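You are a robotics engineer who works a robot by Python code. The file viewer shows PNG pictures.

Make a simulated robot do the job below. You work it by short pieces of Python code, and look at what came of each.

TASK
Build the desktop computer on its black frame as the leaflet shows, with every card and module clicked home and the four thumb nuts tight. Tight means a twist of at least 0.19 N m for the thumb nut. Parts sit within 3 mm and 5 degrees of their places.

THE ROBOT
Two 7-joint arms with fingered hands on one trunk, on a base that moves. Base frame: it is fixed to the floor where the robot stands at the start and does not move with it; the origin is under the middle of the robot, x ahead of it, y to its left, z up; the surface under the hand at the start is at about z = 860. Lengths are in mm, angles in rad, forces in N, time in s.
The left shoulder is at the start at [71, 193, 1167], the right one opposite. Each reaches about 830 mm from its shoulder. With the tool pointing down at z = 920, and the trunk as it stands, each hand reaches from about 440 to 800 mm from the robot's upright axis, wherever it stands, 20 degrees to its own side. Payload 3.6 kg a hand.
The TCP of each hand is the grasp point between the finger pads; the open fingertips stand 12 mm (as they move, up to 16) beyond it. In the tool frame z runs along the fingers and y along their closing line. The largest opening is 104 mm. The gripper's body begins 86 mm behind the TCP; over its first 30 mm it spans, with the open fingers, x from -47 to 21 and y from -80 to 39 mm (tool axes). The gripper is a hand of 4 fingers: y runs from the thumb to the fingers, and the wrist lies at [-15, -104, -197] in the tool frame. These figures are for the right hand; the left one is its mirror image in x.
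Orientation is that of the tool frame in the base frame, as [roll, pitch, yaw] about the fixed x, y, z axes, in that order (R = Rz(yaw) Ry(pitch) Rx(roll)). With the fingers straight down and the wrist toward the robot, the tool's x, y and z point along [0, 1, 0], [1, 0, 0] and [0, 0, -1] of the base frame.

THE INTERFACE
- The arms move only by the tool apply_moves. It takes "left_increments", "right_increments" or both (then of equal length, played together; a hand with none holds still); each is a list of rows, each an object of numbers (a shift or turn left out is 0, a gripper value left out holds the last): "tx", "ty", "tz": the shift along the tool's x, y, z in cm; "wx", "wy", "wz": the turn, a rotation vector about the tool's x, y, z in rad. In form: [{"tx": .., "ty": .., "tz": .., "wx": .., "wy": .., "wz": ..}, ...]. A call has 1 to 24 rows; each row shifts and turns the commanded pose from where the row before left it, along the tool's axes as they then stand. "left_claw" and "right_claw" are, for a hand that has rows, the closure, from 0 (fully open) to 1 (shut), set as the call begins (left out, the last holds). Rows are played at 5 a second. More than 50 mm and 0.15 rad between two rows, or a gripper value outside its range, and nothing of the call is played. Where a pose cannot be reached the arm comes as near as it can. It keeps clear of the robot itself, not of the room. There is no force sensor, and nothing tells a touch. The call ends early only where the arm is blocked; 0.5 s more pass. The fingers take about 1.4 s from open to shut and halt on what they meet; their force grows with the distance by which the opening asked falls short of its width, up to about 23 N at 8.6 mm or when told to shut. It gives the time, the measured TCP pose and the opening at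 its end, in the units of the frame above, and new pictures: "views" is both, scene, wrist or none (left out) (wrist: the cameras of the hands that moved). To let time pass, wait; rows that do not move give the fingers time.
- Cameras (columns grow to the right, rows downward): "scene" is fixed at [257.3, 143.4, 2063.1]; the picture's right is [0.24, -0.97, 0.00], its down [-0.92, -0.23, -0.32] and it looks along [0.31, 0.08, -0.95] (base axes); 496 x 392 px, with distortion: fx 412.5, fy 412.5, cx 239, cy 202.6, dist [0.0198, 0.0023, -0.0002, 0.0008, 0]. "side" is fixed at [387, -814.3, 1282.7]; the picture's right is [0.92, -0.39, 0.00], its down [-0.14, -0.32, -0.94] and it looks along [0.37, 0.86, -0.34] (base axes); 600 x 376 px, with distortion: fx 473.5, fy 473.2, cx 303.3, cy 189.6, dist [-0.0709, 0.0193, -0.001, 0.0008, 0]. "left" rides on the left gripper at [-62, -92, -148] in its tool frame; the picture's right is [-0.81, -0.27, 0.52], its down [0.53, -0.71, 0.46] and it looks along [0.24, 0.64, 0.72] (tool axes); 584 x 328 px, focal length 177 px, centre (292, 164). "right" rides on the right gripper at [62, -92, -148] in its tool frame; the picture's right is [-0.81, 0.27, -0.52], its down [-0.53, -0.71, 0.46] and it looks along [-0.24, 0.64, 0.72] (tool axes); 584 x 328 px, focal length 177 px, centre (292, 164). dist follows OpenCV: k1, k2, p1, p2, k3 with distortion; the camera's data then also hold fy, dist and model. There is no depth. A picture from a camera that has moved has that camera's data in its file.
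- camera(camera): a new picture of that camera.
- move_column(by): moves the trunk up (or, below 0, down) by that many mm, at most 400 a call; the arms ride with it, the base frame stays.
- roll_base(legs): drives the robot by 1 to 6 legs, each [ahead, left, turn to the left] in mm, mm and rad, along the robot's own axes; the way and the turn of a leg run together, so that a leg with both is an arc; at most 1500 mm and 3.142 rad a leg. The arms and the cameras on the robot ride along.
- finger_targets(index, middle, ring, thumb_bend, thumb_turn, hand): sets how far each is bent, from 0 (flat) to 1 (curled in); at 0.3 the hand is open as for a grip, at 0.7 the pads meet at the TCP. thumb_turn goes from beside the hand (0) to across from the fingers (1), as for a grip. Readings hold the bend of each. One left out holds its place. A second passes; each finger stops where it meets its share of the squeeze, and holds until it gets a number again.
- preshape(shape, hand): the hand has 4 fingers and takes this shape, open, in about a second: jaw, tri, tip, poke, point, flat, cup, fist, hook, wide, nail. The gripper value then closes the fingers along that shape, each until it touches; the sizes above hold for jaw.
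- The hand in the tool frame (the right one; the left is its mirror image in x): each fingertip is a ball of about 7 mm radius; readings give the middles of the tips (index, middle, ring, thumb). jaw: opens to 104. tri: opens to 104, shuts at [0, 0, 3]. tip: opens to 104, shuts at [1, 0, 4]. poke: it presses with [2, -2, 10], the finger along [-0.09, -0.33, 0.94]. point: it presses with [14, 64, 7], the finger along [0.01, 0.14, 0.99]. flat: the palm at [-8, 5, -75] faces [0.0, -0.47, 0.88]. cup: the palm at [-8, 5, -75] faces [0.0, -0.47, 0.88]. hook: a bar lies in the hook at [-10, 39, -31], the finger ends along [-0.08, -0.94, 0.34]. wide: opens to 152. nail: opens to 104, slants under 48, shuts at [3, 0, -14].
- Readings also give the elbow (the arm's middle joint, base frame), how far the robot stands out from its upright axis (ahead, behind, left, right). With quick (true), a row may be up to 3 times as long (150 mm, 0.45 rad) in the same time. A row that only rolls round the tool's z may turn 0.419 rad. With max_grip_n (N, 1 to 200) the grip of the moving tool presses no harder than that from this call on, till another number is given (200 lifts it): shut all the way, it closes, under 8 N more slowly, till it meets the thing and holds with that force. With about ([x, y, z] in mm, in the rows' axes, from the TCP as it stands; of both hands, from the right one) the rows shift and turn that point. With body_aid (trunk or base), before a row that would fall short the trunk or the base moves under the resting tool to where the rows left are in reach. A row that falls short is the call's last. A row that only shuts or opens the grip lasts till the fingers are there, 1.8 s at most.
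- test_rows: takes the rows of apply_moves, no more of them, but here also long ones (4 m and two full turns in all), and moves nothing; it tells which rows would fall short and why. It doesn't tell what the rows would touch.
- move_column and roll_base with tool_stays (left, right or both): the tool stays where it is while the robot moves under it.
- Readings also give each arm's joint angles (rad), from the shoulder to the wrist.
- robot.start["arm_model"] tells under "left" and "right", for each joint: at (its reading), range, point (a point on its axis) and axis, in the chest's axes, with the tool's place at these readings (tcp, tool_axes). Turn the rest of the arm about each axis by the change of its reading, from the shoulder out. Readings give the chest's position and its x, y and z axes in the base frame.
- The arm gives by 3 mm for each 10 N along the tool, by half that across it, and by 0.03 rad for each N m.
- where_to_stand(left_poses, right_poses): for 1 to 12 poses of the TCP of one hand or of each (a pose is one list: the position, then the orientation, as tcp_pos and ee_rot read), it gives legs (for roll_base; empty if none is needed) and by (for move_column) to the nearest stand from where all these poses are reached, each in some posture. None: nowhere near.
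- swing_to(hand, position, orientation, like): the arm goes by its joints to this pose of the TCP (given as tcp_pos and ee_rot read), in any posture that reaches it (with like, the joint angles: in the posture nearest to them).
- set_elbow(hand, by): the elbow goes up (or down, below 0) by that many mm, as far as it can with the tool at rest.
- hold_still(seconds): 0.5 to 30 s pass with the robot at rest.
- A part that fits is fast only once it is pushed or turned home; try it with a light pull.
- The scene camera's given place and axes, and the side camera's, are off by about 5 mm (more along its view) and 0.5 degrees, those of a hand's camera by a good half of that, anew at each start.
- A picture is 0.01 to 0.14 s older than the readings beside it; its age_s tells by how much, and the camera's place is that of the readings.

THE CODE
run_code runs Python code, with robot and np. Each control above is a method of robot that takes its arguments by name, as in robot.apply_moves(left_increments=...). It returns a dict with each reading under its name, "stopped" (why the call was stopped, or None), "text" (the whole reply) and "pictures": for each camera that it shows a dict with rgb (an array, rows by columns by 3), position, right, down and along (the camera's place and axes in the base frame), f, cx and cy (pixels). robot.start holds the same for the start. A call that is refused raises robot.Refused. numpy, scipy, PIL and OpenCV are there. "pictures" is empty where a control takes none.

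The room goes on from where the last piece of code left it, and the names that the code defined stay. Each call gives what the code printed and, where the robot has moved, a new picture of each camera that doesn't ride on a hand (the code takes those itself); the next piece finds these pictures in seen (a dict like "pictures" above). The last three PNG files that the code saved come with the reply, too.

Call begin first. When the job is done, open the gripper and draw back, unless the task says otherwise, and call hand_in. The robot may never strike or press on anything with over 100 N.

Request:
begin()

```text
The code runs in /workdir/runs/start0.
clock: 0.0
left_tcp_pos: [397.8, 234.9, 1095.6]
left_ee_rot: [-3.141, 0.0, 1.571]
left_width: 103.4
left_shape: jaw
left_bend: [0.3, 0.3, 0.3, 0.3, 0.97]
left_fingertips: [[-6.1, 58.1, 3.6], [11.4, 59.0, 4.0], [27.8, 59.9, 0.4], [-0.1, -58.6, 2.4]]
left_joint angles: [1.496, 1.031, -0.311, 2.438, 1.295, -2.007, 0.988]
left_elbow: [226.1, 456.9, 1102.6]
right_tcp_pos: [411.6, -78.7, 1118.4]
right_ee_rot: [-3.141, 0.0, 1.571]
right_width: 103.3
right_shape: jaw
right_bend: [0.3, 0.3, 0.3, 0.3, 0.97]
right_fingertips: [[5.6, 58.3, 2.6], [-11.2, 59.2, 4.6], [-27.7, 58.2, 0.2], [-0.1, -58.5, 1.5]]
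right_joint angles: [2.133, 0.634, -1.04, 2.306, -1.824, 1.986, -1.646]
right_elbow: [336.2, -356.5, 1198.3]
trunk travel left (down, up): [-400.0, 136.0]
robot x, y, heading: [-1.0, 0.4, 0.006]
stands out: [489.0, 260.0, 533.0, 430.0]
chest position: [52.8, -1.1, 1175.9]
chest axes: [[0.8808, 0.0, -0.4734], [0.0, 1.0, 0.0], [0.4734, 0.0, 0.8808]]
at 0 s; pictures: scene, side
```

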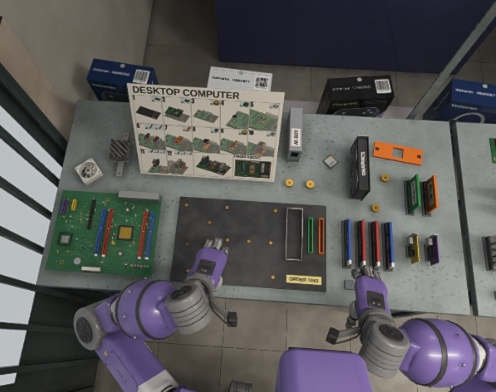

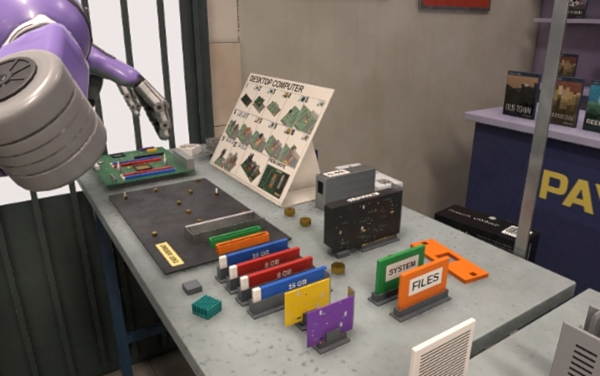

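```python
import numpy as np, json
from PIL import Image
print(robot.start.keys())
print(robot.start['text'])
print(json.dumps(robot.start['arm_model'],default=str))
for k,v in robot.start['pictures'].items(): print(k,{a:(b if a!='rgb' else b.shape) for a,b in v.items()})
def save(pic,name,scale=2,crop=None):
    im=Image.fromarray(pic['rgb'] if isinstance(pic,dict) else pic)
    if crop: im=im.crop(crop)
    im=im.resize((int(im.width*scale),int(im.height*scale)),Image.LANCZOS)
    im.save(name)
r=robot.camera(camera='left'); pl=r['pictures']['left']; print({a:(b if a!='rgb' else b.shape) for a,b in pl.items()})
save(pl,'l.png')
r=robot.camera(camera='right'); pr=r['pictures']['right']; save(pr,'r.png')
save(robot.start['pictures']['scene'],'s.png',3)
```

```text
dict_keys(['stopped', 'text', 'clock', 'left_tcp_pos', 'left_ee_rot', 'left_width', 'left_shape', 'left_bend', 'left_fingertips', 'left_joint angles', 'left_elbow', 'right_tcp_pos', 'right_ee_rot', 'right_width', 'right_shape', 'right_bend', 'right_fingertips', 'right_joint angles', 'right_elbow', 'trunk travel left (down, up)', 'robot x, y, heading', 'stands out', 'chest position', 'chest axes', 'pictures', 'arm_model'])
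clock: 0.0
left_tcp_pos: [397.8, 234.9, 1095.6]
left_ee_rot: [-3.141, 0.0, 1.571]
left_width: 103.4
left_shape: jaw
left_bend: [0.3, 0.3, 0.3, 0.3, 0.97]
left_fingertips: [[-6.1, 58.1, 3.6], [11.4, 59.0, 4.0], [27.8, 59.9, 0.4], [-0.1, -58.6, 2.4]]
left_joint angles: [1.496, 1.031, -0.311, 2.438, 1.295, -2.007, 0.988]
left_elbow: [226.1, 456.9, 1102.6]
right_tcp_pos: [411.6, -78.7, 1118.4]
right_ee_rot: [-3.141, 0.0, 1.571]
right_width: 103.3
right_shape: jaw
right_bend: [0.3, 0.3, 0.3, 0.3, 0.97]
right_fingertips: [[5.6, 58.3, 2.6], [-11.2, 59.2, 4.6], [-27.7, 58.2, 0.2], [-0.1, -58.5, 1.5]]
right_joint angles: [2.133, 0.634, -1.04, 2.306, -1.824, 1.986, -1.646]
right_elbow: [336.2, -356.5, 1198.3]
trunk travel left (down, up): [-400.0, 136.0]
robot x, y, heading: [-1.0, 0.4, 0.006]
stands out: [489.0, 260.0, 533.0, 430.0]
chest position: [52.8, -1.1, 1175.9]
chest axes: [[0.8808, 0.0, -0.4734], [0.0, 1.0, 0.0], [0.4734, 0.0, 0.8808]]
{"left": {"at": [1.49522, 1.03097, -0.31154, 2.4384, 1.29573, -2.00748, 0.98751], "range": [[-1.15192, 2.96706], [-0.40143, 2.56563], [-2.56563, 2.56563], [0.03491, 2.51327], [-2.86234, 2.86234], [-2.00713, 2.00713], [-3.00197, 3.00197]], "point": [[20.0, 124.6, 0.0], [20.0, 192.6, 0.0], [68.0, 272.9, -3.6], [189.6, 455.7, 15.0], [190.6, 398.6, 93.1], [156.3, 250.5, 216.5], [206.3, 250.5, 193.5]], "axis": [[0.0, -1.0, 0.0], [0.0754, 0.0, 0.9972], [-0.5125, -0.8578, 0.0388], [0.7911, -0.4892, -0.3672], [0.1749, 0.7562, -0.6305], [-0.3492, -0.5511, -0.7579], [-0.9082, -0.0002, 0.4186]], "slides": [false, false, false, false, false, false, false], "tcp": [341.7, 235.6, 92.2], "tool_axes": [[-0.0003, 1.0, -0.0002], [0.8809, 0.0003, 0.4734], [0.4734, 0.0, -0.8809]]}, "right": {"at": [2.13297, 0.63355, -1.04004, 2.30558, -1.82317, 1.98636, -1.64637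], "range": [[-1.15192, 2.96706], [-0.40143, 2.56563], [-2.56563, 2.56563], [0.03491, 2.51327], [-2.86234, 2.86234], [-2.00713, 2.00713], [-3.00197, 3.00197]], "point": [[20.0, -124.6, 0.0], [20.0, -192.6, 0.0], [83.8, -248.0, 40.2], [237.5, -357.0, 154.5], [224.4, -272.2, 198.8], [158.4, -93.4, 244.2], [208.3, -93.5, 221.2]], "axis": [[0.0, -1.0, 0.0], [0.533, 0.0, -0.8461], [0.6819, -0.592, 0.4296], [-0.7133, -0.408, 0.5699], [-0.3369, 0.9126, 0.2317], [-0.4171, 0.0759, -0.9057], [0.9083, -0.0008, -0.4184]], "slides": [false, false, false, false, false, false, false], "tcp": [343.8, -78.6, 119.9], "tool_axes": [[0.0009, 1.0, 0.0001], [0.8807, -0.0008, 0.4736], [0.4736, -0.0004, -0.8807]]}}
scene {'position': array([ 257.3,  143.4, 2063.1]), 'right': array([ 0.2423, -0.9702,  0.    ]), 'down': array([-0.9181, -0.2293, -0.3232]), 'along': array([ 0.3136,  0.0783, -0.9463]), 'f': 412.5, 'cx': 239.0, 'cy': 202.6, 'fy': 412.5, 'dist': array([ 0.0198,  0.0023, -0.0002,  0.0008,  0.    ]), 'model': 'radial', 'age_s': 0.092, 'rgb': (392, 496, 3)}
right {'position': array([ 320.5,  -15.9, 1266.6]), 'right': array([ 0.2736, -0.811 ,  0.5172]), 'down': array([-0.7137, -0.5316, -0.4561]), 'along': array([ 0.6448, -0.2443, -0.7243]), 'f': 176.9, 'cx': 292.0, 'cy': 164.0, 'age_s': 0.024, 'rgb': (328, 584, 3)}
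left {'position': array([ 305.7,  172.5, 1244.5]), 'right': array([-0.2748, -0.8107, -0.5169]), 'down': array([-0.7134,  0.5323, -0.4557]), 'along': array([ 0.6445,  0.2435, -0.7247]), 'f': 176.9, 'cx': 292.0, 'cy': 164.0, 'age_s': 0.023, 'rgb': (328, 584, 3)}
side {'position': array([ 387. , -814.3, 1282.7]), 'right': array([ 0.919 , -0.3943,  0.    ]), 'down': array([-0.1355, -0.3159, -0.9391]), 'along': array([ 0.3703,  0.863 , -0.3438]), 'f': 473.5, 'cx': 303.3, 'cy': 189.6, 'fy': 473.2, 'dist': array([-0.0709,  0.0193, -0.001 ,  0.0008,  0.    ]), 'model': 'radial', 'age_s': 0.08, 'rgb': (376, 600, 3)}
{'position': array([ 305.7,  172.5, 1244.5]), 'right': array([-0.2748, -0.8107, -0.5169]), 'down': array([-0.7134,  0.5323, -0.4557]), 'along': array([ 0.6445,  0.2435, -0.7247]), 'f': 176.9, 'cx': 292.0, 'cy': 164.0, 'age_s': 0.023, 'rgb': (328, 584, 3)}
at 0 s; pictures: l.png, r.png, s.png
```

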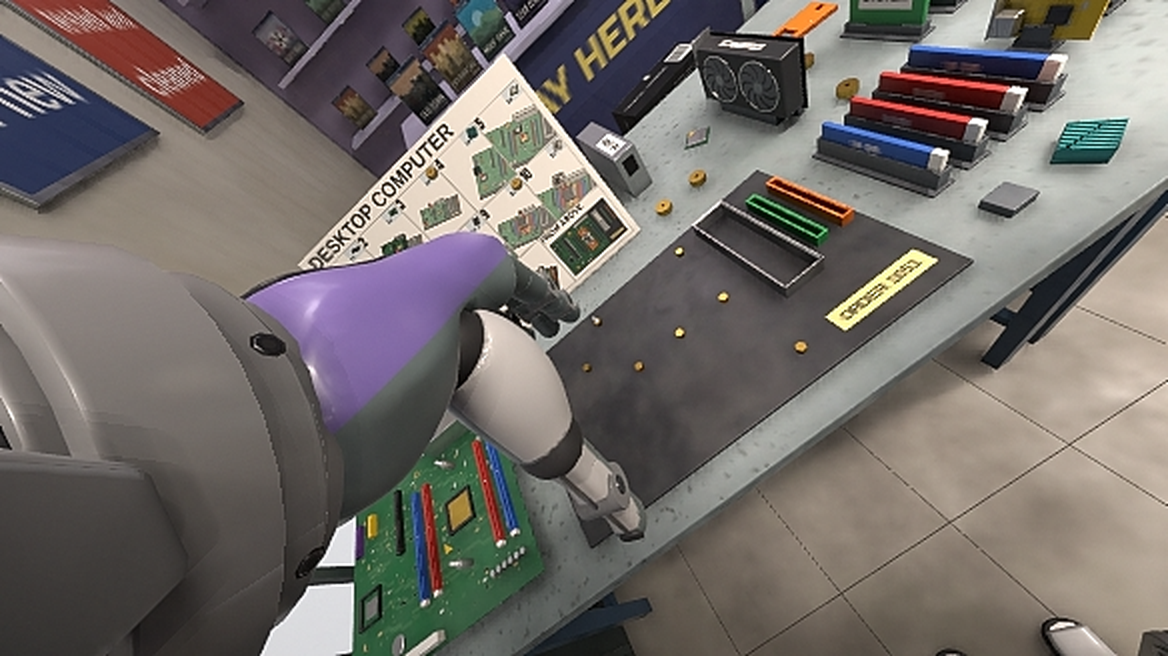

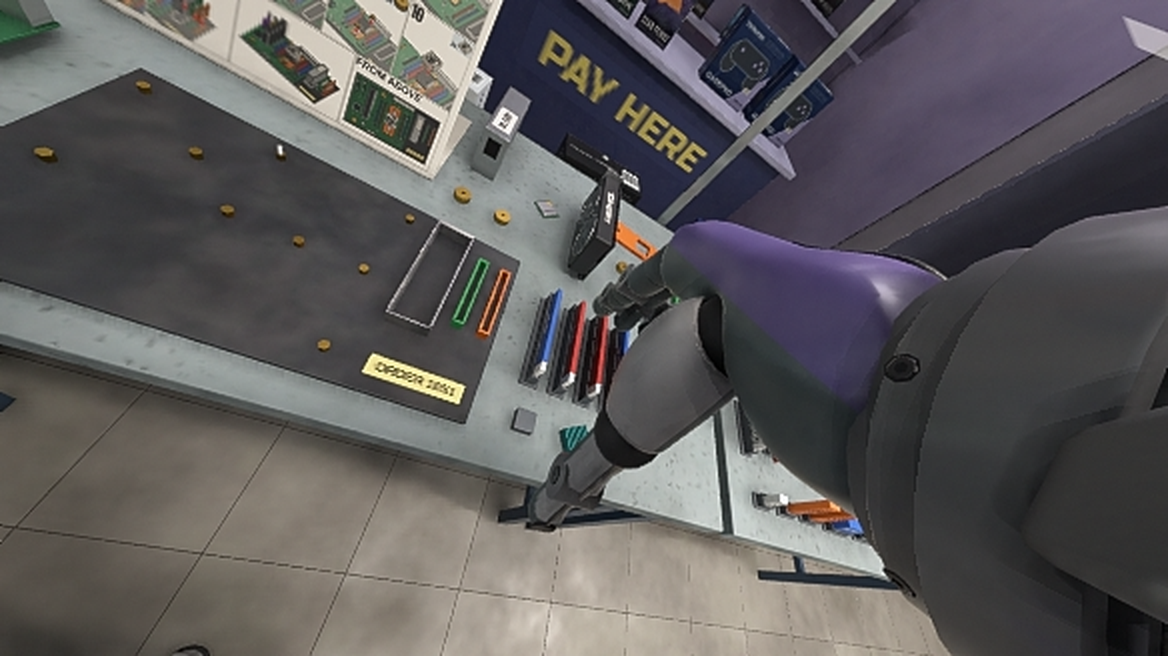

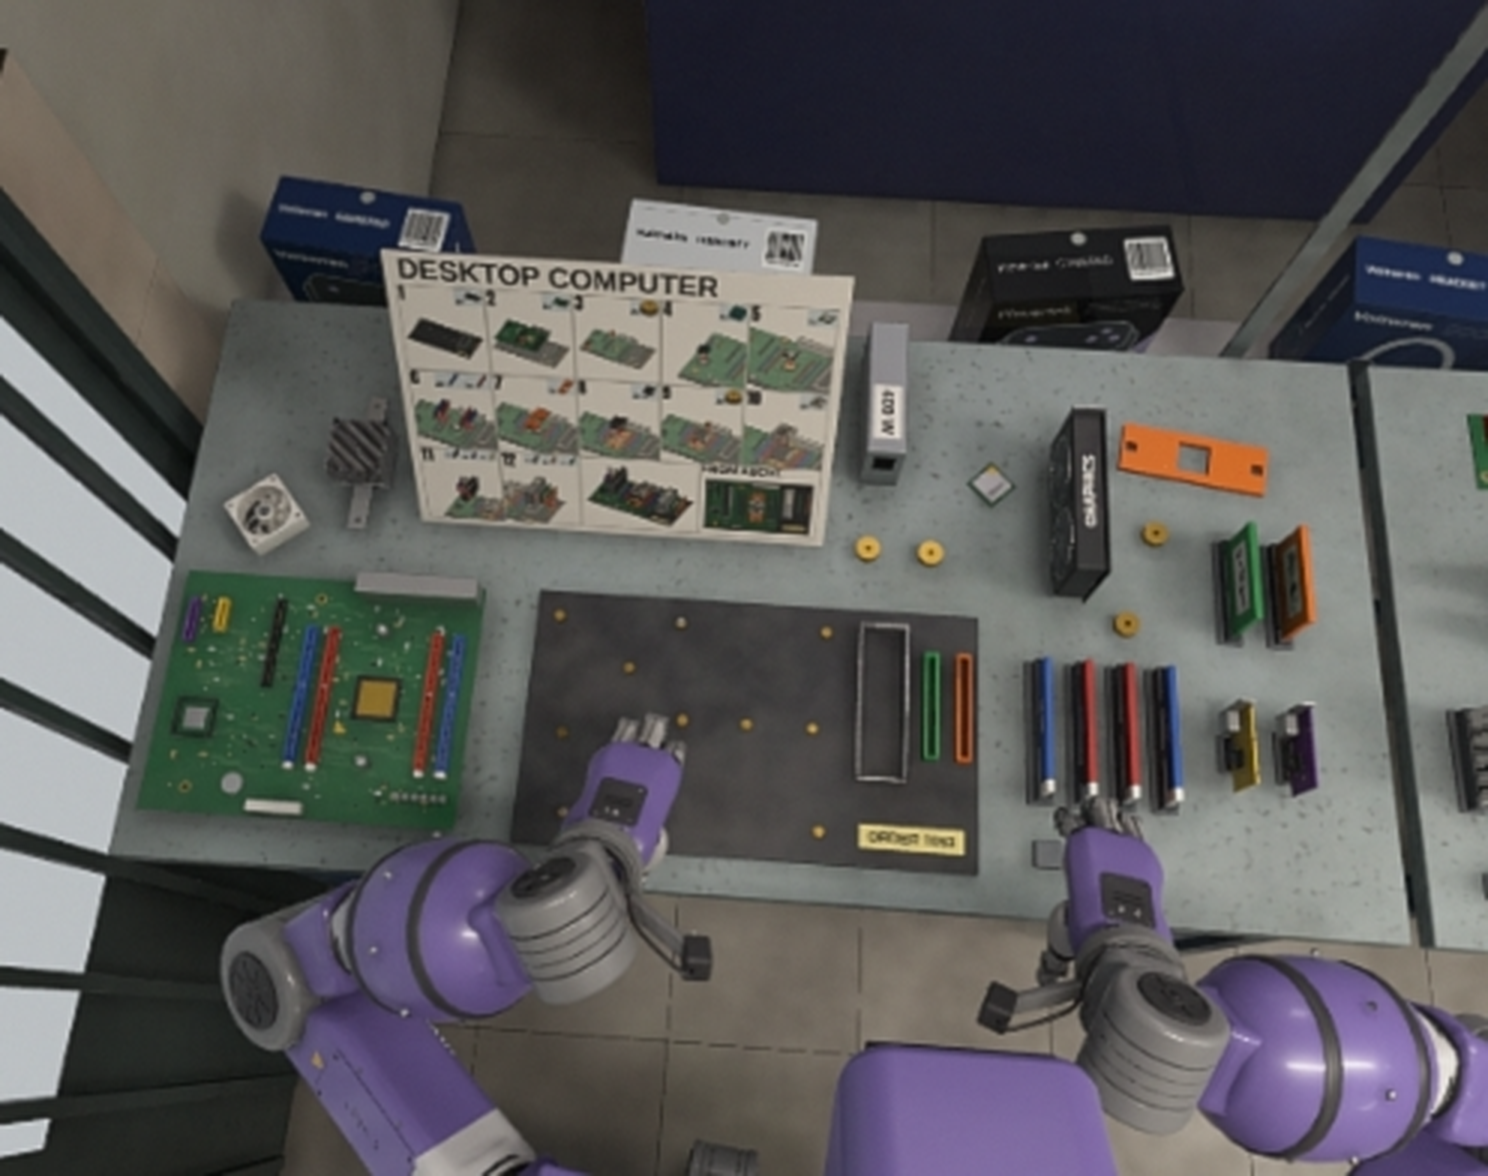

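```python
import time, cv2
lib = r'''
import numpy as np, cv2, time, pickle
from PIL import Image, ImageDraw
from scipy.spatial.transform import Rotation as Rot
def save(pic,name,scale=2,crop=None):
    im=Image.fromarray(pic['rgb'] if isinstance(pic,dict) else pic)
    if crop: im=im.crop(crop)
    im=im.resize((int(im.width*scale),int(im.height*scale)),Image.LANCZOS)
    im.save(name)
def camR(p): return np.array([p['right'],p['down'],p['along']],float)
def camK(p): return np.array([[p['f'],0,p['cx']],[0,p.get('fy',p['f']),p['cy']],[0,0,1.]])
def proj(p,P):
    P=np.asarray(P,float); sh=P.shape[:-1]
    X=(P.reshape(-1,3)-p['position'])@camR(p).T
    z=np.where(X[:,2]>1e-3,X[:,2],1e-3)
    x=X[:,0]/z;y=X[:,1]/z
    if 'dist' in p:
        k1,k2,p1,p2,k3=p['dist']; r2=x*x+y*y; c=1+k1*r2+k2*r2*r2+k3*r2**3
        x,y=x*c+2*p1*x*y+p2*(r2+2*x*x), y*c+p1*(r2+2*y*y)+2*p2*x*y
    return np.stack([p['f']*x+p['cx'],p.get('fy',p['f'])*y+p['cy']],-1).reshape(sh+(2,))
def ray(p,uv):
    uv=np.asarray(uv,float)
    if 'dist' in p:
        n=cv2.undistortPoints(uv.reshape(1,1,2),camK(p),np.array(p['dist'])).ravel()
    else: n=(uv-[p['cx'],p['cy']])/p['f']
    d=np.array([n[0],n[1],1.])@camR(p)
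    return d/np.linalg.norm(d)
def hit(p,uv,z):
    d=ray(p,uv); o=np.array(p['position'],float)
    return o+d*(z-o[2])/d[2]
def tri(obs):
    A=np.zeros((3,3));b=np.zeros(3)
    for p,uv in obs:
        d=ray(p,uv);M=np.eye(3)-np.outer(d,d);A+=M;b+=M@p['position']
    X=np.linalg.solve(A,b)
    return X,[np.round(proj(p,X)-uv,1) for p,uv in obs]
def warp(p,O,U,V,w,h,interp=cv2.INTER_CUBIC):
    j,i=np.meshgrid(np.arange(w),np.arange(h))
    P=np.asarray(O,float)+j[...,None]*np.asarray(U,float)+i[...,None]*np.asarray(V,float)
    uv=proj(p,P).astype(np.float32)
    return cv2.remap(p['rgb'],uv[...,0],uv[...,1],interp)
'''
open('lib0.py','w').write(lib); exec(lib)
sc=robot.start['pictures']['scene']; sd=robot.start['pictures']['side']
for n,uv in dict(fr_tl=(541,591),fr_tr=(978,618),fr_br=(978,874),fr_bl=(511,838),mb_tl=(189,572),mb_tr=(486,590),mb_br=(454,827),mb_bl=(138,807),tab_bl=(112,855),tab_br=(1412,943),tab_tl=(233,300),tab_tr=(1347,364),leaf_bl=(422,519),leaf_br=(823,544)).items():
    print(n,hit(sc,(np.array(uv)+.5)/3-.5,860).round(0))
save(sd,'sd.png',3)
```

```text
fr_tl [631. 425. 860.]
fr_tr [711. -18. 860.]
fr_br [456. -63. 860.]
fr_bl [381. 380. 860.]
mb_tl [562. 784. 860.]
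mb_tr [618. 480. 860.]
mb_br [378. 437. 860.]
mb_bl [322. 740. 860.]
tab_bl [274. 746. 860.]
tab_br [ 493. -465.  860.]
tab_tl [879. 858. 860.]
tab_tr [1097. -356.  860.]
leaf_bl [677. 569. 860.]
leaf_br [752. 154. 860.]
at 0 s; pictures: sd.png
```

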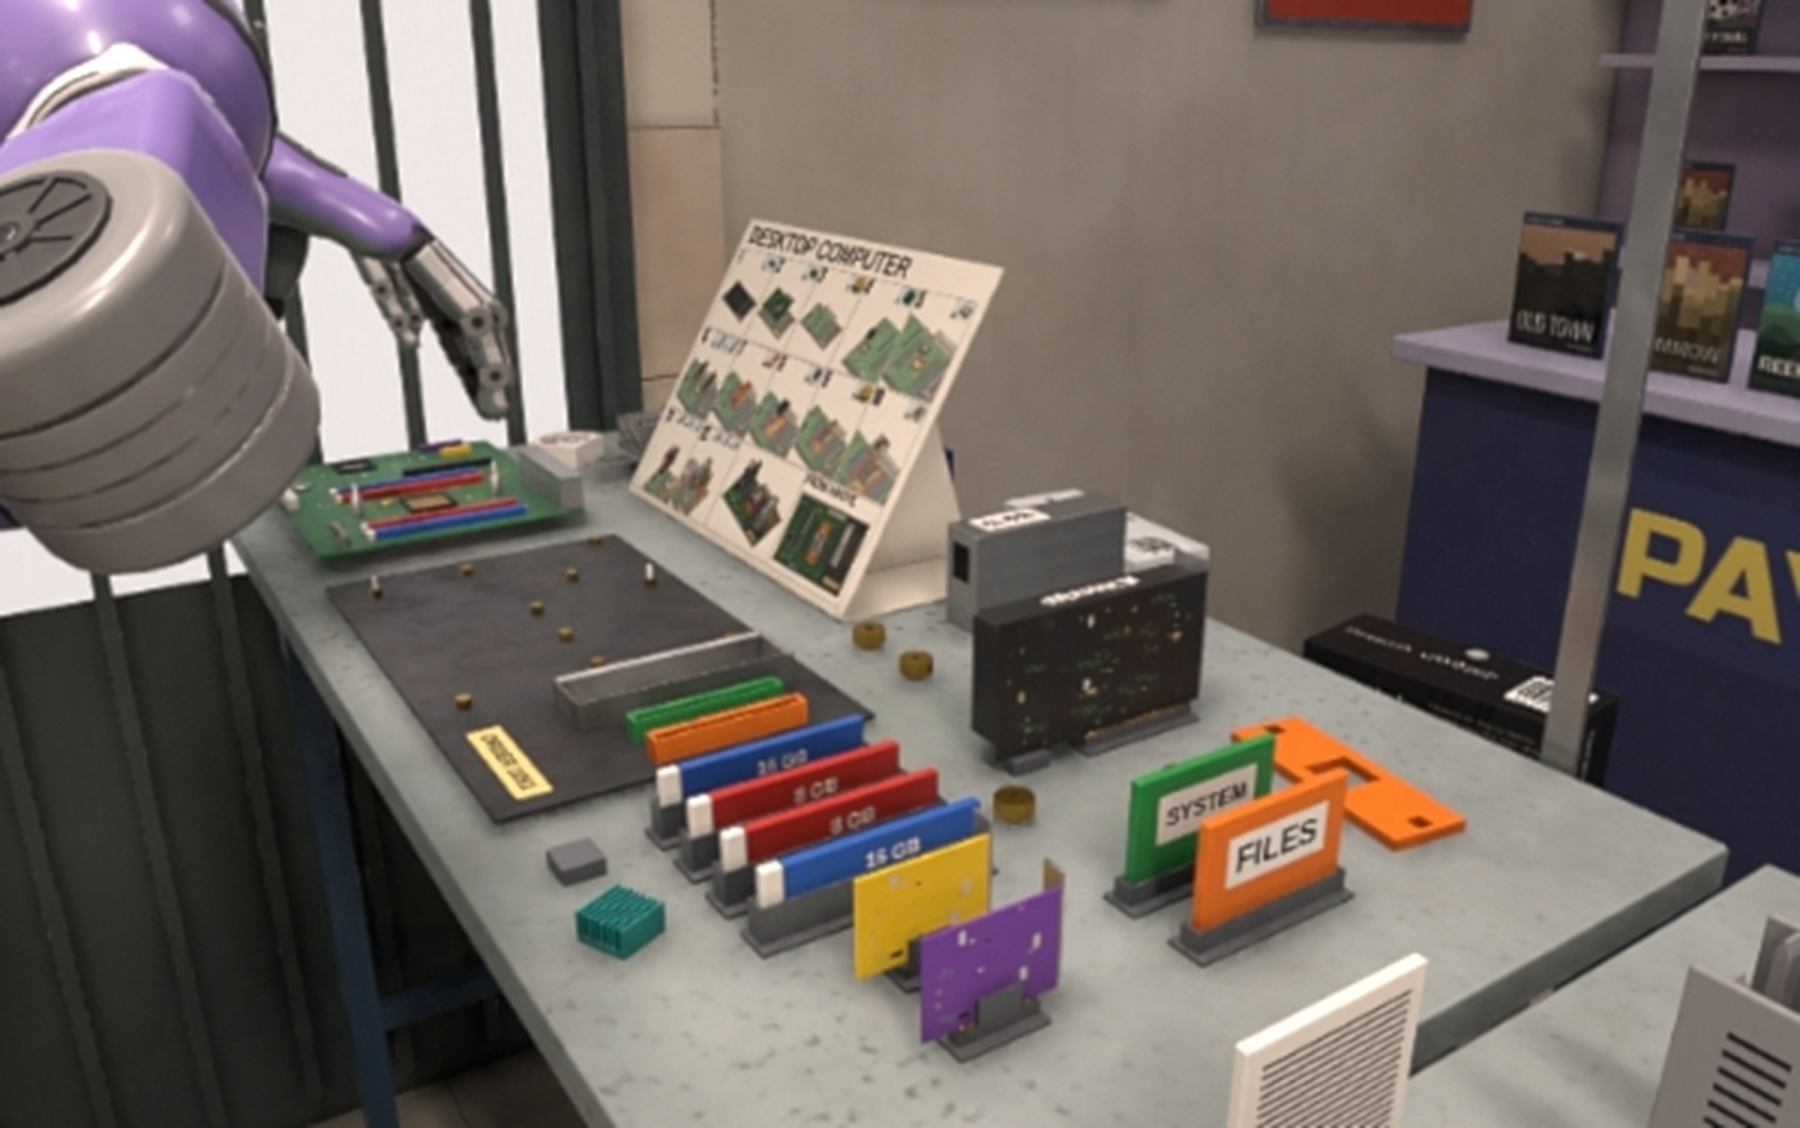

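```python
lib1 = r'''
TH=np.radians(10.2)
RT=Rot.from_euler('z',TH).as_matrix()
def T2B(p): return np.asarray(p,float)@RT.T
def B2T(p): return np.asarray(p,float)@RT
def px(uv,s): return (np.array(uv,float)+.5)/s-.5
S={}
def upd(r):
    for k,v in r.items():
        if k not in ('pictures',): S[k]=v
    if r.get('stopped'): print('STOPPED:',r['stopped'])
    return r
def pose(h):
    "measured pose in table frame"
    return B2T(S[h+'_tcp_pos']), RT.T@Rot.from_euler('xyz',S[h+'_ee_rot']).as_matrix()
R0=np.array([[0,1,0],[1,0,0],[0,0,-1.]]).T
def Rz(d): return Rot.from_euler('z',d,degrees=True).as_matrix()
def Rx(d): return Rot.from_euler('x',d,degrees=True).as_matrix()
def Ry(d): return Rot.from_euler('y',d,degrees=True).as_matrix()
def down(yaw=0,pitch=0,roll=0):
    "tool down, yaw about z; pitch>0 tips the fingers forward (along tool y); roll about the closing line"
    return Rz(yaw)@Ry(-pitch)@Rx(roll)@R0
def tp(p):
    "picture with its camera in the table frame"
    q=dict(p)
    for k in ('position','right','down','along'): q[k]=B2T(p[k])
    return q
def mkrows(p0,Ra,p1,Rb,step=30,astep=0.12,n=None):
    rv=Rot.from_matrix(Ra.T@Rb).as_rotvec()
    if n is None: n=max(1,int(np.ceil(max(np.linalg.norm(p1-p0)/step,np.linalg.norm(rv)/astep)-1e-6)))
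    rows=[];R=Ra.copy();d=(p1-p0)/n;dR=Rot.from_rotvec(rv/n).as_matrix()
    for i in range(n):
        t=R.T@d/10
        rows.append(dict(tx=float(t[0]),ty=float(t[1]),tz=float(t[2]),wx=float(rv[0]/n),wy=float(rv[1]/n),wz=float(rv[2]/n)))
        R=R@dR
    return rows
def eul(R): return [float(a) for a in Rot.from_matrix(RT@R).as_euler('xyz')]
def show(h):
    p,R=pose(h)
    e=Rot.from_matrix(R@R0.T).as_euler('ZYX',degrees=True)
    print(h,'pos',p.round(1),'ypr',(e*[1,-1,1]).round(1),'w',S[h+'_width'],'q',S[h+'_joint angles'],'elb',B2T(S[h+'_elbow']).round(0),'t',S['clock'])
'''
open('lib1.py','w').write(lib1); exec(lib1)
np.set_printoptions(suppress=True,linewidth=160)
upd(robot.start)
sc=tp(robot.start['pictures']['scene']); sd=tp(robot.start['pictures']['side'])
for n,a,b in [('tl',(382,250),(752,220)),('tr',(853,277),(1003,268)),('br',(823,544),(842,616)),('bl',(422,519),(628,490)),('frbr',(978,874),(497,822)),('frtl',(541,591),(613,535)),('nut',(868,546),(869,628)),('mbbr',(454,827),(325,558))]:
    X,e=tri([(sc,px(a,3)),(sd,px(b,3))]); print(n,X.round(0),e)
show('left');show('right')
im=warp(sc,[1050,760,860],[0,-1,0],[-1,0,0],1340,700)
Image.fromarray(im).save('top.png')
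```

```text
tl [ 910.  437. 1125.] [array([-0.4,  1.1]), array([ 0.9, -0.4])]
tr [ 912.   20. 1126.] [array([-0.4,  0.6]), array([ 0.7, -0.4])]
br [762.  20. 868.] [array([-0.3,  0.7]), array([ 1. , -0.4])]
bl [761. 440. 865.] [array([-0.5,  1.3]), array([ 1.4, -0.5])]
frbr [ 434. -141.  865.] [array([-0.2,  1.2]), array([ 1.9, -0.6])]
frtl [690. 306. 867.] [array([-0.4,  1.1]), array([ 1.3, -0.5])]
nut [759. -26. 874.] [array([-0.4,  1. ]), array([ 1.3, -0.6])]
mbbr [445. 360. 876.] [array([-0.2,  0.7]), array([ 0.8, -0.2])]
left pos [ 433.1  160.7 1095.6] ypr [-10.2  -0.   -0. ] w 103.4 q [1.496, 1.031, -0.311, 2.438, 1.295, -2.007, 0.988] elb [ 303.  410. 1103.] t 0.0
right pos [ 391.2 -150.3 1118.4] ypr [-10.2  -0.   -0. ] w 103.3 q [2.133, 0.634, -1.04, 2.306, -1.824, 1.986, -1.646] elb [ 268. -410. 1198.] t 0.0
at 0 s; pictures: top.png
```

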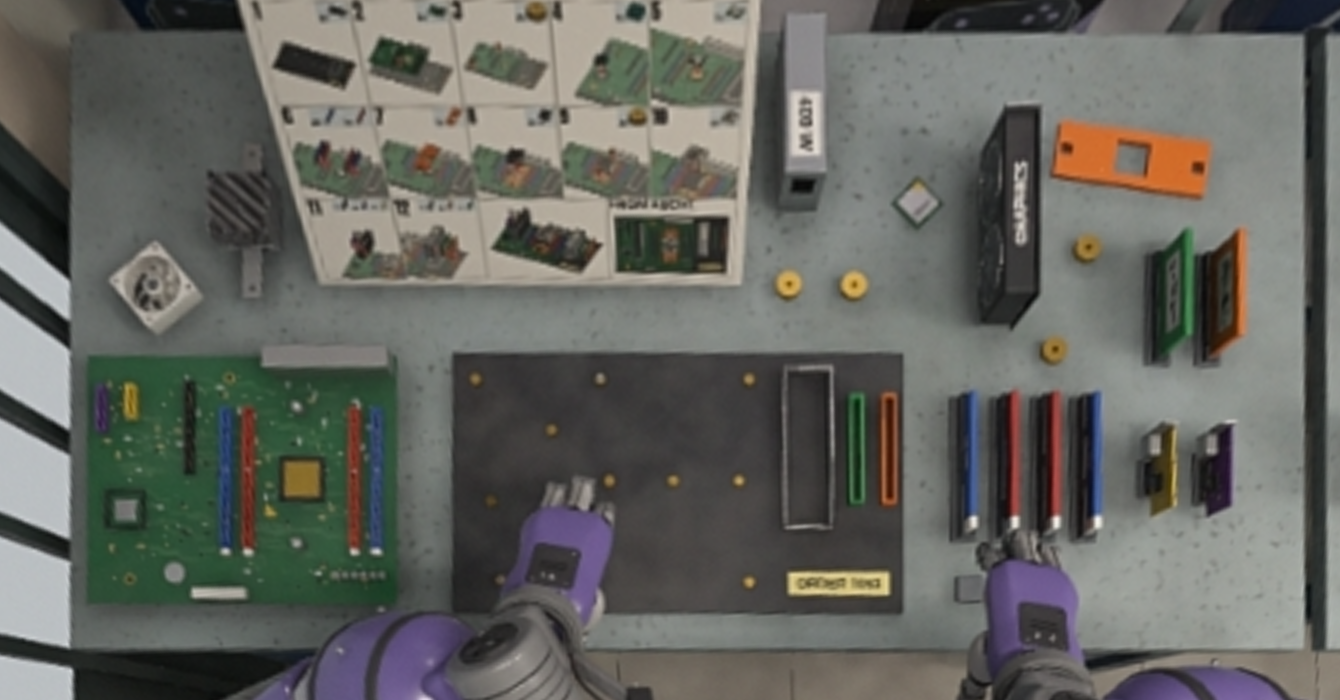

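```python
lib2 = r'''
AM=robot.start['arm_model']
def chest():
    return B2T(S['chest position']), RT.T@np.array(S['chest axes']).T
def _rod(a,t):
    K=np.array([[0,-a[2],a[1]],[a[2],0,-a[0]],[-a[1],a[0],0]]); return np.eye(3)+np.sin(t)*K+(1-np.cos(t))*K@K
_AM={h:dict(at=np.array(AM[h]['at']),rng=np.array(AM[h]['range']),pt=np.array(AM[h]['point']),ax=np.array(AM[h]['axis'])/np.linalg.norm(AM[h]['axis'],axis=1)[:,None],tcp=np.array(AM[h]['tcp']),R=Rot.from_matrix(np.array(AM[h]['tool_axes']).T).as_matrix()) for h in ('left','right')}
def fk(h,q,ch=None):
    m=_AM[h]; cp,cR=ch or chest()
    R=cR.copy();t=cp.copy();pts=[];axs=[]
    for i in range(7):
        pts.append(R@m['pt'][i]+t);axs.append(R@m['ax'][i])
        Ri=_rod(m['ax'][i],q[i]-m['at'][i]); t=t+R@(m['pt'][i]-Ri@m['pt'][i]); R=R@Ri
    return R@m['tcp']+t,R@m['R'],np.array(pts),np.array(axs)
def ik(h,p,R,q0=None,ch=None,it=80,center=0.05):
    m=_AM[h]; q=np.array(S[h+'_joint angles'] if q0 is None else q0,float); lo,hi=m['rng'].T; ch=ch or chest()
    for k in range(it):
        pp,RR,pts,axs=fk(h,q,ch)
        e=np.r_[(p-pp)/200,Rot.from_matrix(R@RR.T).as_rotvec()]
        J=np.vstack([np.cross(axs,pp-pts).T/200,axs.T])
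        Ji=J.T@np.linalg.inv(J@J.T+1e-3*np.eye(6))
        g=np.maximum(0,0.45-(q-lo))-np.maximum(0,0.45-(hi-q))
        dq=Ji@e+(np.eye(7)-Ji@J)@(g*(1.0 if k<it-8 else 0))
        s=np.abs(dq).max()
        if s>0.3: dq*=0.3/s
        q=np.clip(q+dq,lo,hi)
        if s<2e-4: break
    pp,RR,pts,axs=fk(h,q,ch)
    return dict(q=q,ep=np.linalg.norm(p-pp),er=np.linalg.norm(Rot.from_matrix(R@RR.T).as_rotvec()),marg=np.minimum(q-lo,hi-q).min(),elbow=pts[3],wrist=pts[5])
def iks(h,p,R,**k):
    r=ik(h,np.array(p,float),R,**k); return f"ep {r['ep']:.1f} er {r['er']:.3f} marg {r['marg']:.2f} q {r['q'].round(2)} elb {r['elbow'].round(0)} wr {r['wrist'].round(0)}"
def basepose():
    x,y,a=S['robot x, y, heading']; p=B2T([x,y,0]); return p[0],p[1],np.degrees(a-TH)
def drive(X,Y,hd=0,**kw):
    x,y,a=basepose(); d=Rz(-a)@np.array([X-x,Y-y,0]); da=np.radians(hd-a)
    if abs(da)>1e-3:
        # arc: body twist that ends at d
        A=np.array([[np.sin(da),-(1-np.cos(da))],[1-np.cos(da),np.sin(da)]])/da; v=np.linalg.solve(A,d[:2])
    else: v=d[:2]
    r=upd(robot.roll_base(legs=[[float(v[0]),float(v[1]),float(da)]],**kw)); print('base',np.round(basepose(),1)); return r
'''
open('lib2.py','w').write(lib2); exec(lib2)
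for h in ('left','right'):
    print(fk(h,S[h+'_joint angles'])[0],pose(h)[0], fk(h,S[h+'_joint angles'])[2].round(0))
print(basepose())
r=drive(0,0,0); print(r['text'])
r=upd(robot.move_column(by=100)); print(r['text'])
```

```text
[ 432.97809325  160.41391335 1095.85203395] [ 433.11021835  160.74323861 1095.6       ] [[  91.  109. 1166.]
 [ 103.  176. 1166.]
 [ 157.  248. 1141.]
 [ 304.  407. 1099.]
 [ 331.  344. 1168.]
 [ 332.  194. 1293.]
 [ 365.  188. 1249.]]
[ 391.86850287 -151.53223134 1118.84184985] [ 391.15834318 -150.34427346 1118.4       ] [[  47. -136. 1166.]
 [  35. -203. 1166.]
 [  99. -271. 1172.]
 [ 266. -412. 1200.]
 [ 291. -330. 1245.]
 [ 286. -148. 1316.]
 [ 319. -154. 1272.]]
(np.float64(-0.9133617118414086), np.float64(0.57076298350728), np.float64(-9.856225322921507))
base [ 3.4 -2.  -0.3]
clock: 1.2
left_tcp_pos: [351.9, 300.7, 1094.9]
left_ee_rot: [3.14, -0.001, 1.745]
left_width: 103.4
left_shape: jaw
left_bend: [0.3, 0.3, 0.3, 0.3, 0.97]
left_fingertips: [[-6.1, 58.1, 3.6], [11.4, 59.0, 4.0], [27.8, 59.9, 0.4], [-0.1, -58.6, 2.4]]
left_joint angles: [1.494, 1.031, -0.311, 2.438, 1.295, -2.007, 0.988]
left_elbow: [144.6, 487.3, 1100.9]
right_tcp_pos: [422.4, -6.0, 1119.3]
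right_ee_rot: [3.139, -0.002, 1.744]
right_width: 103.3
right_shape: jaw
right_bend: [0.3, 0.3, 0.3, 0.3, 0.97]
right_fingertips: [[5.6, 58.3, 2.6], [-11.2, 59.2, 4.6], [-27.7, 58.2, 0.2], [-0.1, -58.5, 1.5]]
right_joint angles: [2.133, 0.634, -1.04, 2.306, -1.824, 1.986, -1.646]
right_elbow: [393.5, -296.5, 1199.9]
trunk travel left (down, up): [-400.0, 136.0]
robot x, y, heading: [3.7, -1.4, 0.172]
stands out: [489.0, 260.0, 532.0, 430.0]
chest position: [53.7, 9.4, 1176.7]
chest axes: [[0.8674, 0.1523, -0.4737], [-0.1728, 0.985, 0.0002], [0.4666, 0.0817, 0.8807]]
clock: 3.0
left_tcp_pos: [352.9, 300.8, 1194.3]
left_ee_rot: [-3.137, 0.0, 1.746]
left_width: 103.4
left_shape: jaw
left_bend: [0.3, 0.3, 0.3, 0.3, 0.97]
left_fingertips: [[-6.1, 58.1, 3.6], [11.4, 59.0, 4.0], [27.8, 59.9, 0.4], [-0.1, -58.6, 2.4]]
left_joint angles: [1.3, 1.033, -0.454, 2.328, 1.196, -1.897, 0.92]
left_elbow: [112.4, 481.6, 1211.4]
right_tcp_pos: [422.3, -6.1, 1216.7]
right_ee_rot: [-3.139, 0.002, 1.742]
right_width: 103.8
right_shape: jaw
right_bend: [0.3, 0.3, 0.3, 0.3, 0.97]
right_fingertips: [[5.6, 58.3, 2.6], [-11.2, 59.2, 4.6], [-27.7, 58.2, 0.2], [-0.1, -58.5, 1.5]]
right_joint angles: [1.92, 0.661, -1.148, 2.201, -1.901, 1.864, -1.744]
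right_elbow: [353.8, -308.2, 1312.8]
trunk travel left (down, up): [-500.0, 36.0]
robot x, y, heading: [3.7, -1.3, 0.172]
stands out: [490.0, 260.0, 531.0, 434.0]
chest position: [14.4, 2.6, 1281.8]
chest axes: [[0.9501, 0.167, -0.2635], [-0.1731, 0.9849, 0.0], [0.2596, 0.0456, 0.9646]]
at 3 s; pictures: scene, side
```

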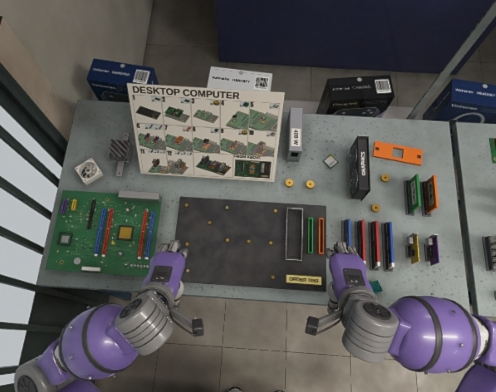

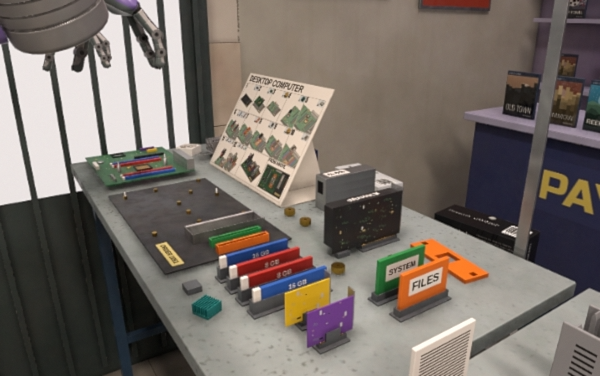

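```python
lib3 = r'''
CAM={'left':dict(c=np.array([-62,-92,-148.]),R=np.array([[-0.81,-0.27,0.52],[0.53,-0.71,0.46],[0.24,0.64,0.72]])),
     'right':dict(c=np.array([62,-92,-148.]),R=np.array([[-0.81,0.27,-0.52],[-0.53,-0.71,0.46],[-0.24,0.64,0.72]]))}
def vcam(h,p,R):
    c=CAM[h]; A=c['R']@R.T
    return dict(position=p+R@c['c'],right=A[0],down=A[1],along=A[2],f=176.9,cx=292.,cy=164.)
PICS=[]
def snap(h,tag=''):
    r=robot.camera(camera=h); p=tp(r['pictures'][h]); p['tag']=tag; p['h']=h
    if h in ('left','right'): p['pose']=pose(h); p['tips']=np.array(S[h+'_fingertips'])
    p['id']=len(PICS); PICS.append(p); return p
def play(h,rows,claw=None,**kw):
    r=None
    for i in range(0,len(rows),24):
        a={h+'_increments':rows[i:i+24]}
        if claw is not None: a[h+'_claw']=float(claw)
        r=upd(robot.apply_moves(**a,**kw))
        if r['stopped']: break
    return r
def go(h,p=None,R=None,step=35,astep=0.12,claw=None,**kw):
    p0,Ra=pose(h); p=p0 if p is None else np.array(p,float); R=Ra if R is None else R
    r=play(h,mkrows(p0,Ra,p,R,step,astep),claw,**kw)
    p1,Rb=pose(h); e=p1-p; er=Rot.from_matrix(Rb@R.T).as_rotvec()
    if np.linalg.norm(e)>2.5 or np.linalg.norm(er)>0.02: print('  err',e.round(1),er.round(3))
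    return r
'''
open('lib3.py','w').write(lib3); exec(lib3)
LO=np.array([910.,440,1125]); LU=np.array([0,-1.,0]); LV=np.array([-0.5,0,-0.866]); LN=np.array([0.866,0,-0.5])
def handpts(h):
    s=-1 if h=='left' else 1
    P=[[x*s,y,z] for x in(-47,24) for y in(-68,74) for z in(11,-40)]
    return np.array(P,float)
rng=np.random.default_rng(0)
def findview(h,a,b,w=70,hh=50,N=6000,minm=0.2):
    C=LO+a*LU+b*LV
    cs=np.array([C+i*w*LU+j*hh*LV for i in(-1,1) for j in(-1,1)]+[C])
    cand=[]
    for k in range(N):
        R=down(rng.uniform(-60,60),rng.uniform(-20,70),rng.uniform(-50,50))
        uv=np.array([rng.uniform(380,520),rng.uniform(70,250)])
        if h=='right': uv[0]=584-uv[0]
        d=ray(vcam(h,np.zeros(3),R),uv); 
        if d@LN<0.6: continue
        dist=rng.uniform(110,260)
        p=C-d*dist-R@CAM[h]['c']
        H=p+handpts(h)@R.T; cpos=p+R@CAM[h]['c']; wr=p+R@np.array([15 if h=='left' else -15,-104,-197])
        if ((H-LO)@LN).max()>-35 or H[:,2].min()<915 or (cpos-LO)@LN>-70 or cpos[2]<940 or (wr-LO)@LN>-130 or wr[2]<1000: continue
        v=vcam(h,p,R); q=proj(v,cs)
        u=q[:,0] if h=='left' else 584-q[:,0]
        if u.min()<330 or u.max()>580 or q[:,1].min()<4 or q[:,1].max()>324: continue
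        sv=min(np.linalg.svd(np.array([proj(v,c+LU)-proj(v,c),proj(v,c+LV)-proj(v,c)]))[1][1] for c in cs)
        cand.append((sv,p,R))
    cand.sort(key=lambda x:-x[0])
    for sv,p,R in cand[:40]:
        r=ik(h,p,R)
        if r['ep']<1 and r['marg']>minm: return sv,p,R,r
for a,b in [(90,80),(210,80),(330,80),(90,165),(210,165),(330,165),(90,250),(210,250),(330,250)]:
    o=findview('left',a,b)
    if o: print(a,b,round(o[0],2),o[1].round(0),(Rot.from_matrix(o[2]@R0.T).as_euler('ZYX',degrees=True)*[1,-1,1]).round(0),o[3]['q'].round(2),o[3]['elbow'].round(0))
    else: print(a,b,None)
```

```text
90 80 0.7 [ 779.  464. 1122.] [ 31.  40. -11.] [ 1.42  0.54 -0.52  0.63  0.13 -0.4   0.73] [ 297.  340. 1188.]
210 80 0.76 [ 814.  364. 1131.] [ 39.  28. -24.] [ 1.62  0.33 -0.6   0.36  0.23 -0.49  0.87] [ 334.  277. 1236.]
330 80 0.76 [ 830.  221. 1135.] [ 35.  32. -32.] [ 1.49  0.23 -0.63  0.61  0.03 -0.5   1.14] [ 333.  245. 1195.]
90 165 0.75 [ 717.  482. 1002.] [32. 21. -5.] [ 1.3   0.6  -0.59  0.68  0.32 -0.65  0.67] [ 276.  356. 1160.]
210 165 0.8 [ 804.  331. 1092.] [-14.  48.  14.] [ 1.46  0.54 -1.09  0.63  0.7   0.03  0.29] [ 301.  331. 1187.]
330 165 0.77 [ 811.  181. 1103.] [-34.  42.  33.] [ 1.38  0.34 -0.86  0.81  0.1  -0.22  0.38] [ 315.  274. 1162.]
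90 250 0.77 [ 741.  480. 1001.] [-32.  40.  50.] [ 1.19  0.51 -0.32  0.38 -0.28  0.35  0.2 ] [ 273.  336. 1132.]
210 250 0.73 [ 755.  374. 1023.] [-34.  40.  37.] [ 1.22  0.67 -0.92  0.81  0.39  0.08  0.2 ] [ 257.  368. 1142.]
330 250 0.76 [744. 203. 986.] [ 25.  53. -21.] [ 0.88  0.15 -0.28  1.   -1.42 -0.29  1.91] [ 236.  230. 1039.]
at 3 s; pictures: none, as the robot has not moved
```

```python
r=drive(70,0,0)
r=upd(robot.preshape(shape='fist',hand='left')); print(S['left_fingertips'])
def handpts(h):
    s=-1 if h=='left' else 1
    P=[[x*s,y,z] for x in(-47,28) for y in(-52,41) for z in(-12,-60)]
    return np.array(P,float)
VS={}
for a,b in [(50,80),(130,80),(210,80),(290,80),(370,80)]:
    o=findview('left',a,b,w=42,hh=44,N=10000); VS[a,b]=o
    if o: print(a,b,round(o[0],2),o[1].round(0),(Rot.from_matrix(o[2]@R0.T).as_euler('ZYX',degrees=True)*[1,-1,1]).round(0),o[3]['q'].round(2),o[3]['elbow'].round(0))
go('left',[650,260,1180],down(0,30,0)); show('left')
p=snap('left'); save(p,'l.png')
Image.fromarray(warp(p,LO,LU/3,LV/3,1260,900)).save('leaf.png')
```

```text
base [69.6  0.3 -0. ]
[[-7.1, -5.1, -52.0], [9.5, -7.8, -52.9], [25.3, -11.0, -56.1], [-31.5, 31.4, -21.9]]
50 80 0.96 [ 787.  508. 1037.] [ 52.  29. -21.] [ 1.2   0.61 -0.47  0.82 -0.05 -0.63  1.2 ] [ 326.  364. 1142.]
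130 80 1.0 [ 815.  449. 1061.] [ 55.  22. -43.] [ 1.18  0.56 -0.36  0.84  0.2  -0.49  1.17] [ 329.  354. 1136.]
210 80 1.0 [ 849.  353. 1119.] [ 32.  40. -17.] [ 1.3   0.47 -0.57  0.95 -0.1  -0.6   1.07] [ 356.  324. 1153.]
290 80 1.02 [ 809.  270. 1076.] [ 50.  35. -16.] [ 1.31  0.36 -0.89  1.08 -0.29 -1.2   1.53] [ 368.  284. 1144.]
370 80 1.0 [ 769.  199. 1027.] [ 44.  20. -13.] [ 1.29  0.35 -0.93  1.21 -0.01 -1.34  1.46] [ 366.  280. 1137.]
  err [-1.  -1.7  1.6] [0.003 0.005 0.   ]
left pos [ 649.   258.3 1181.6] ypr [-0.1 29.7  0.2] w 0.0 q [1.131, 0.951, -0.581, 2.021, 0.553, -1.196, 0.754] elb [ 263.  440. 1169.] t 7.9
at 8 s; pictures: scene, side, l.png, leaf.png
```

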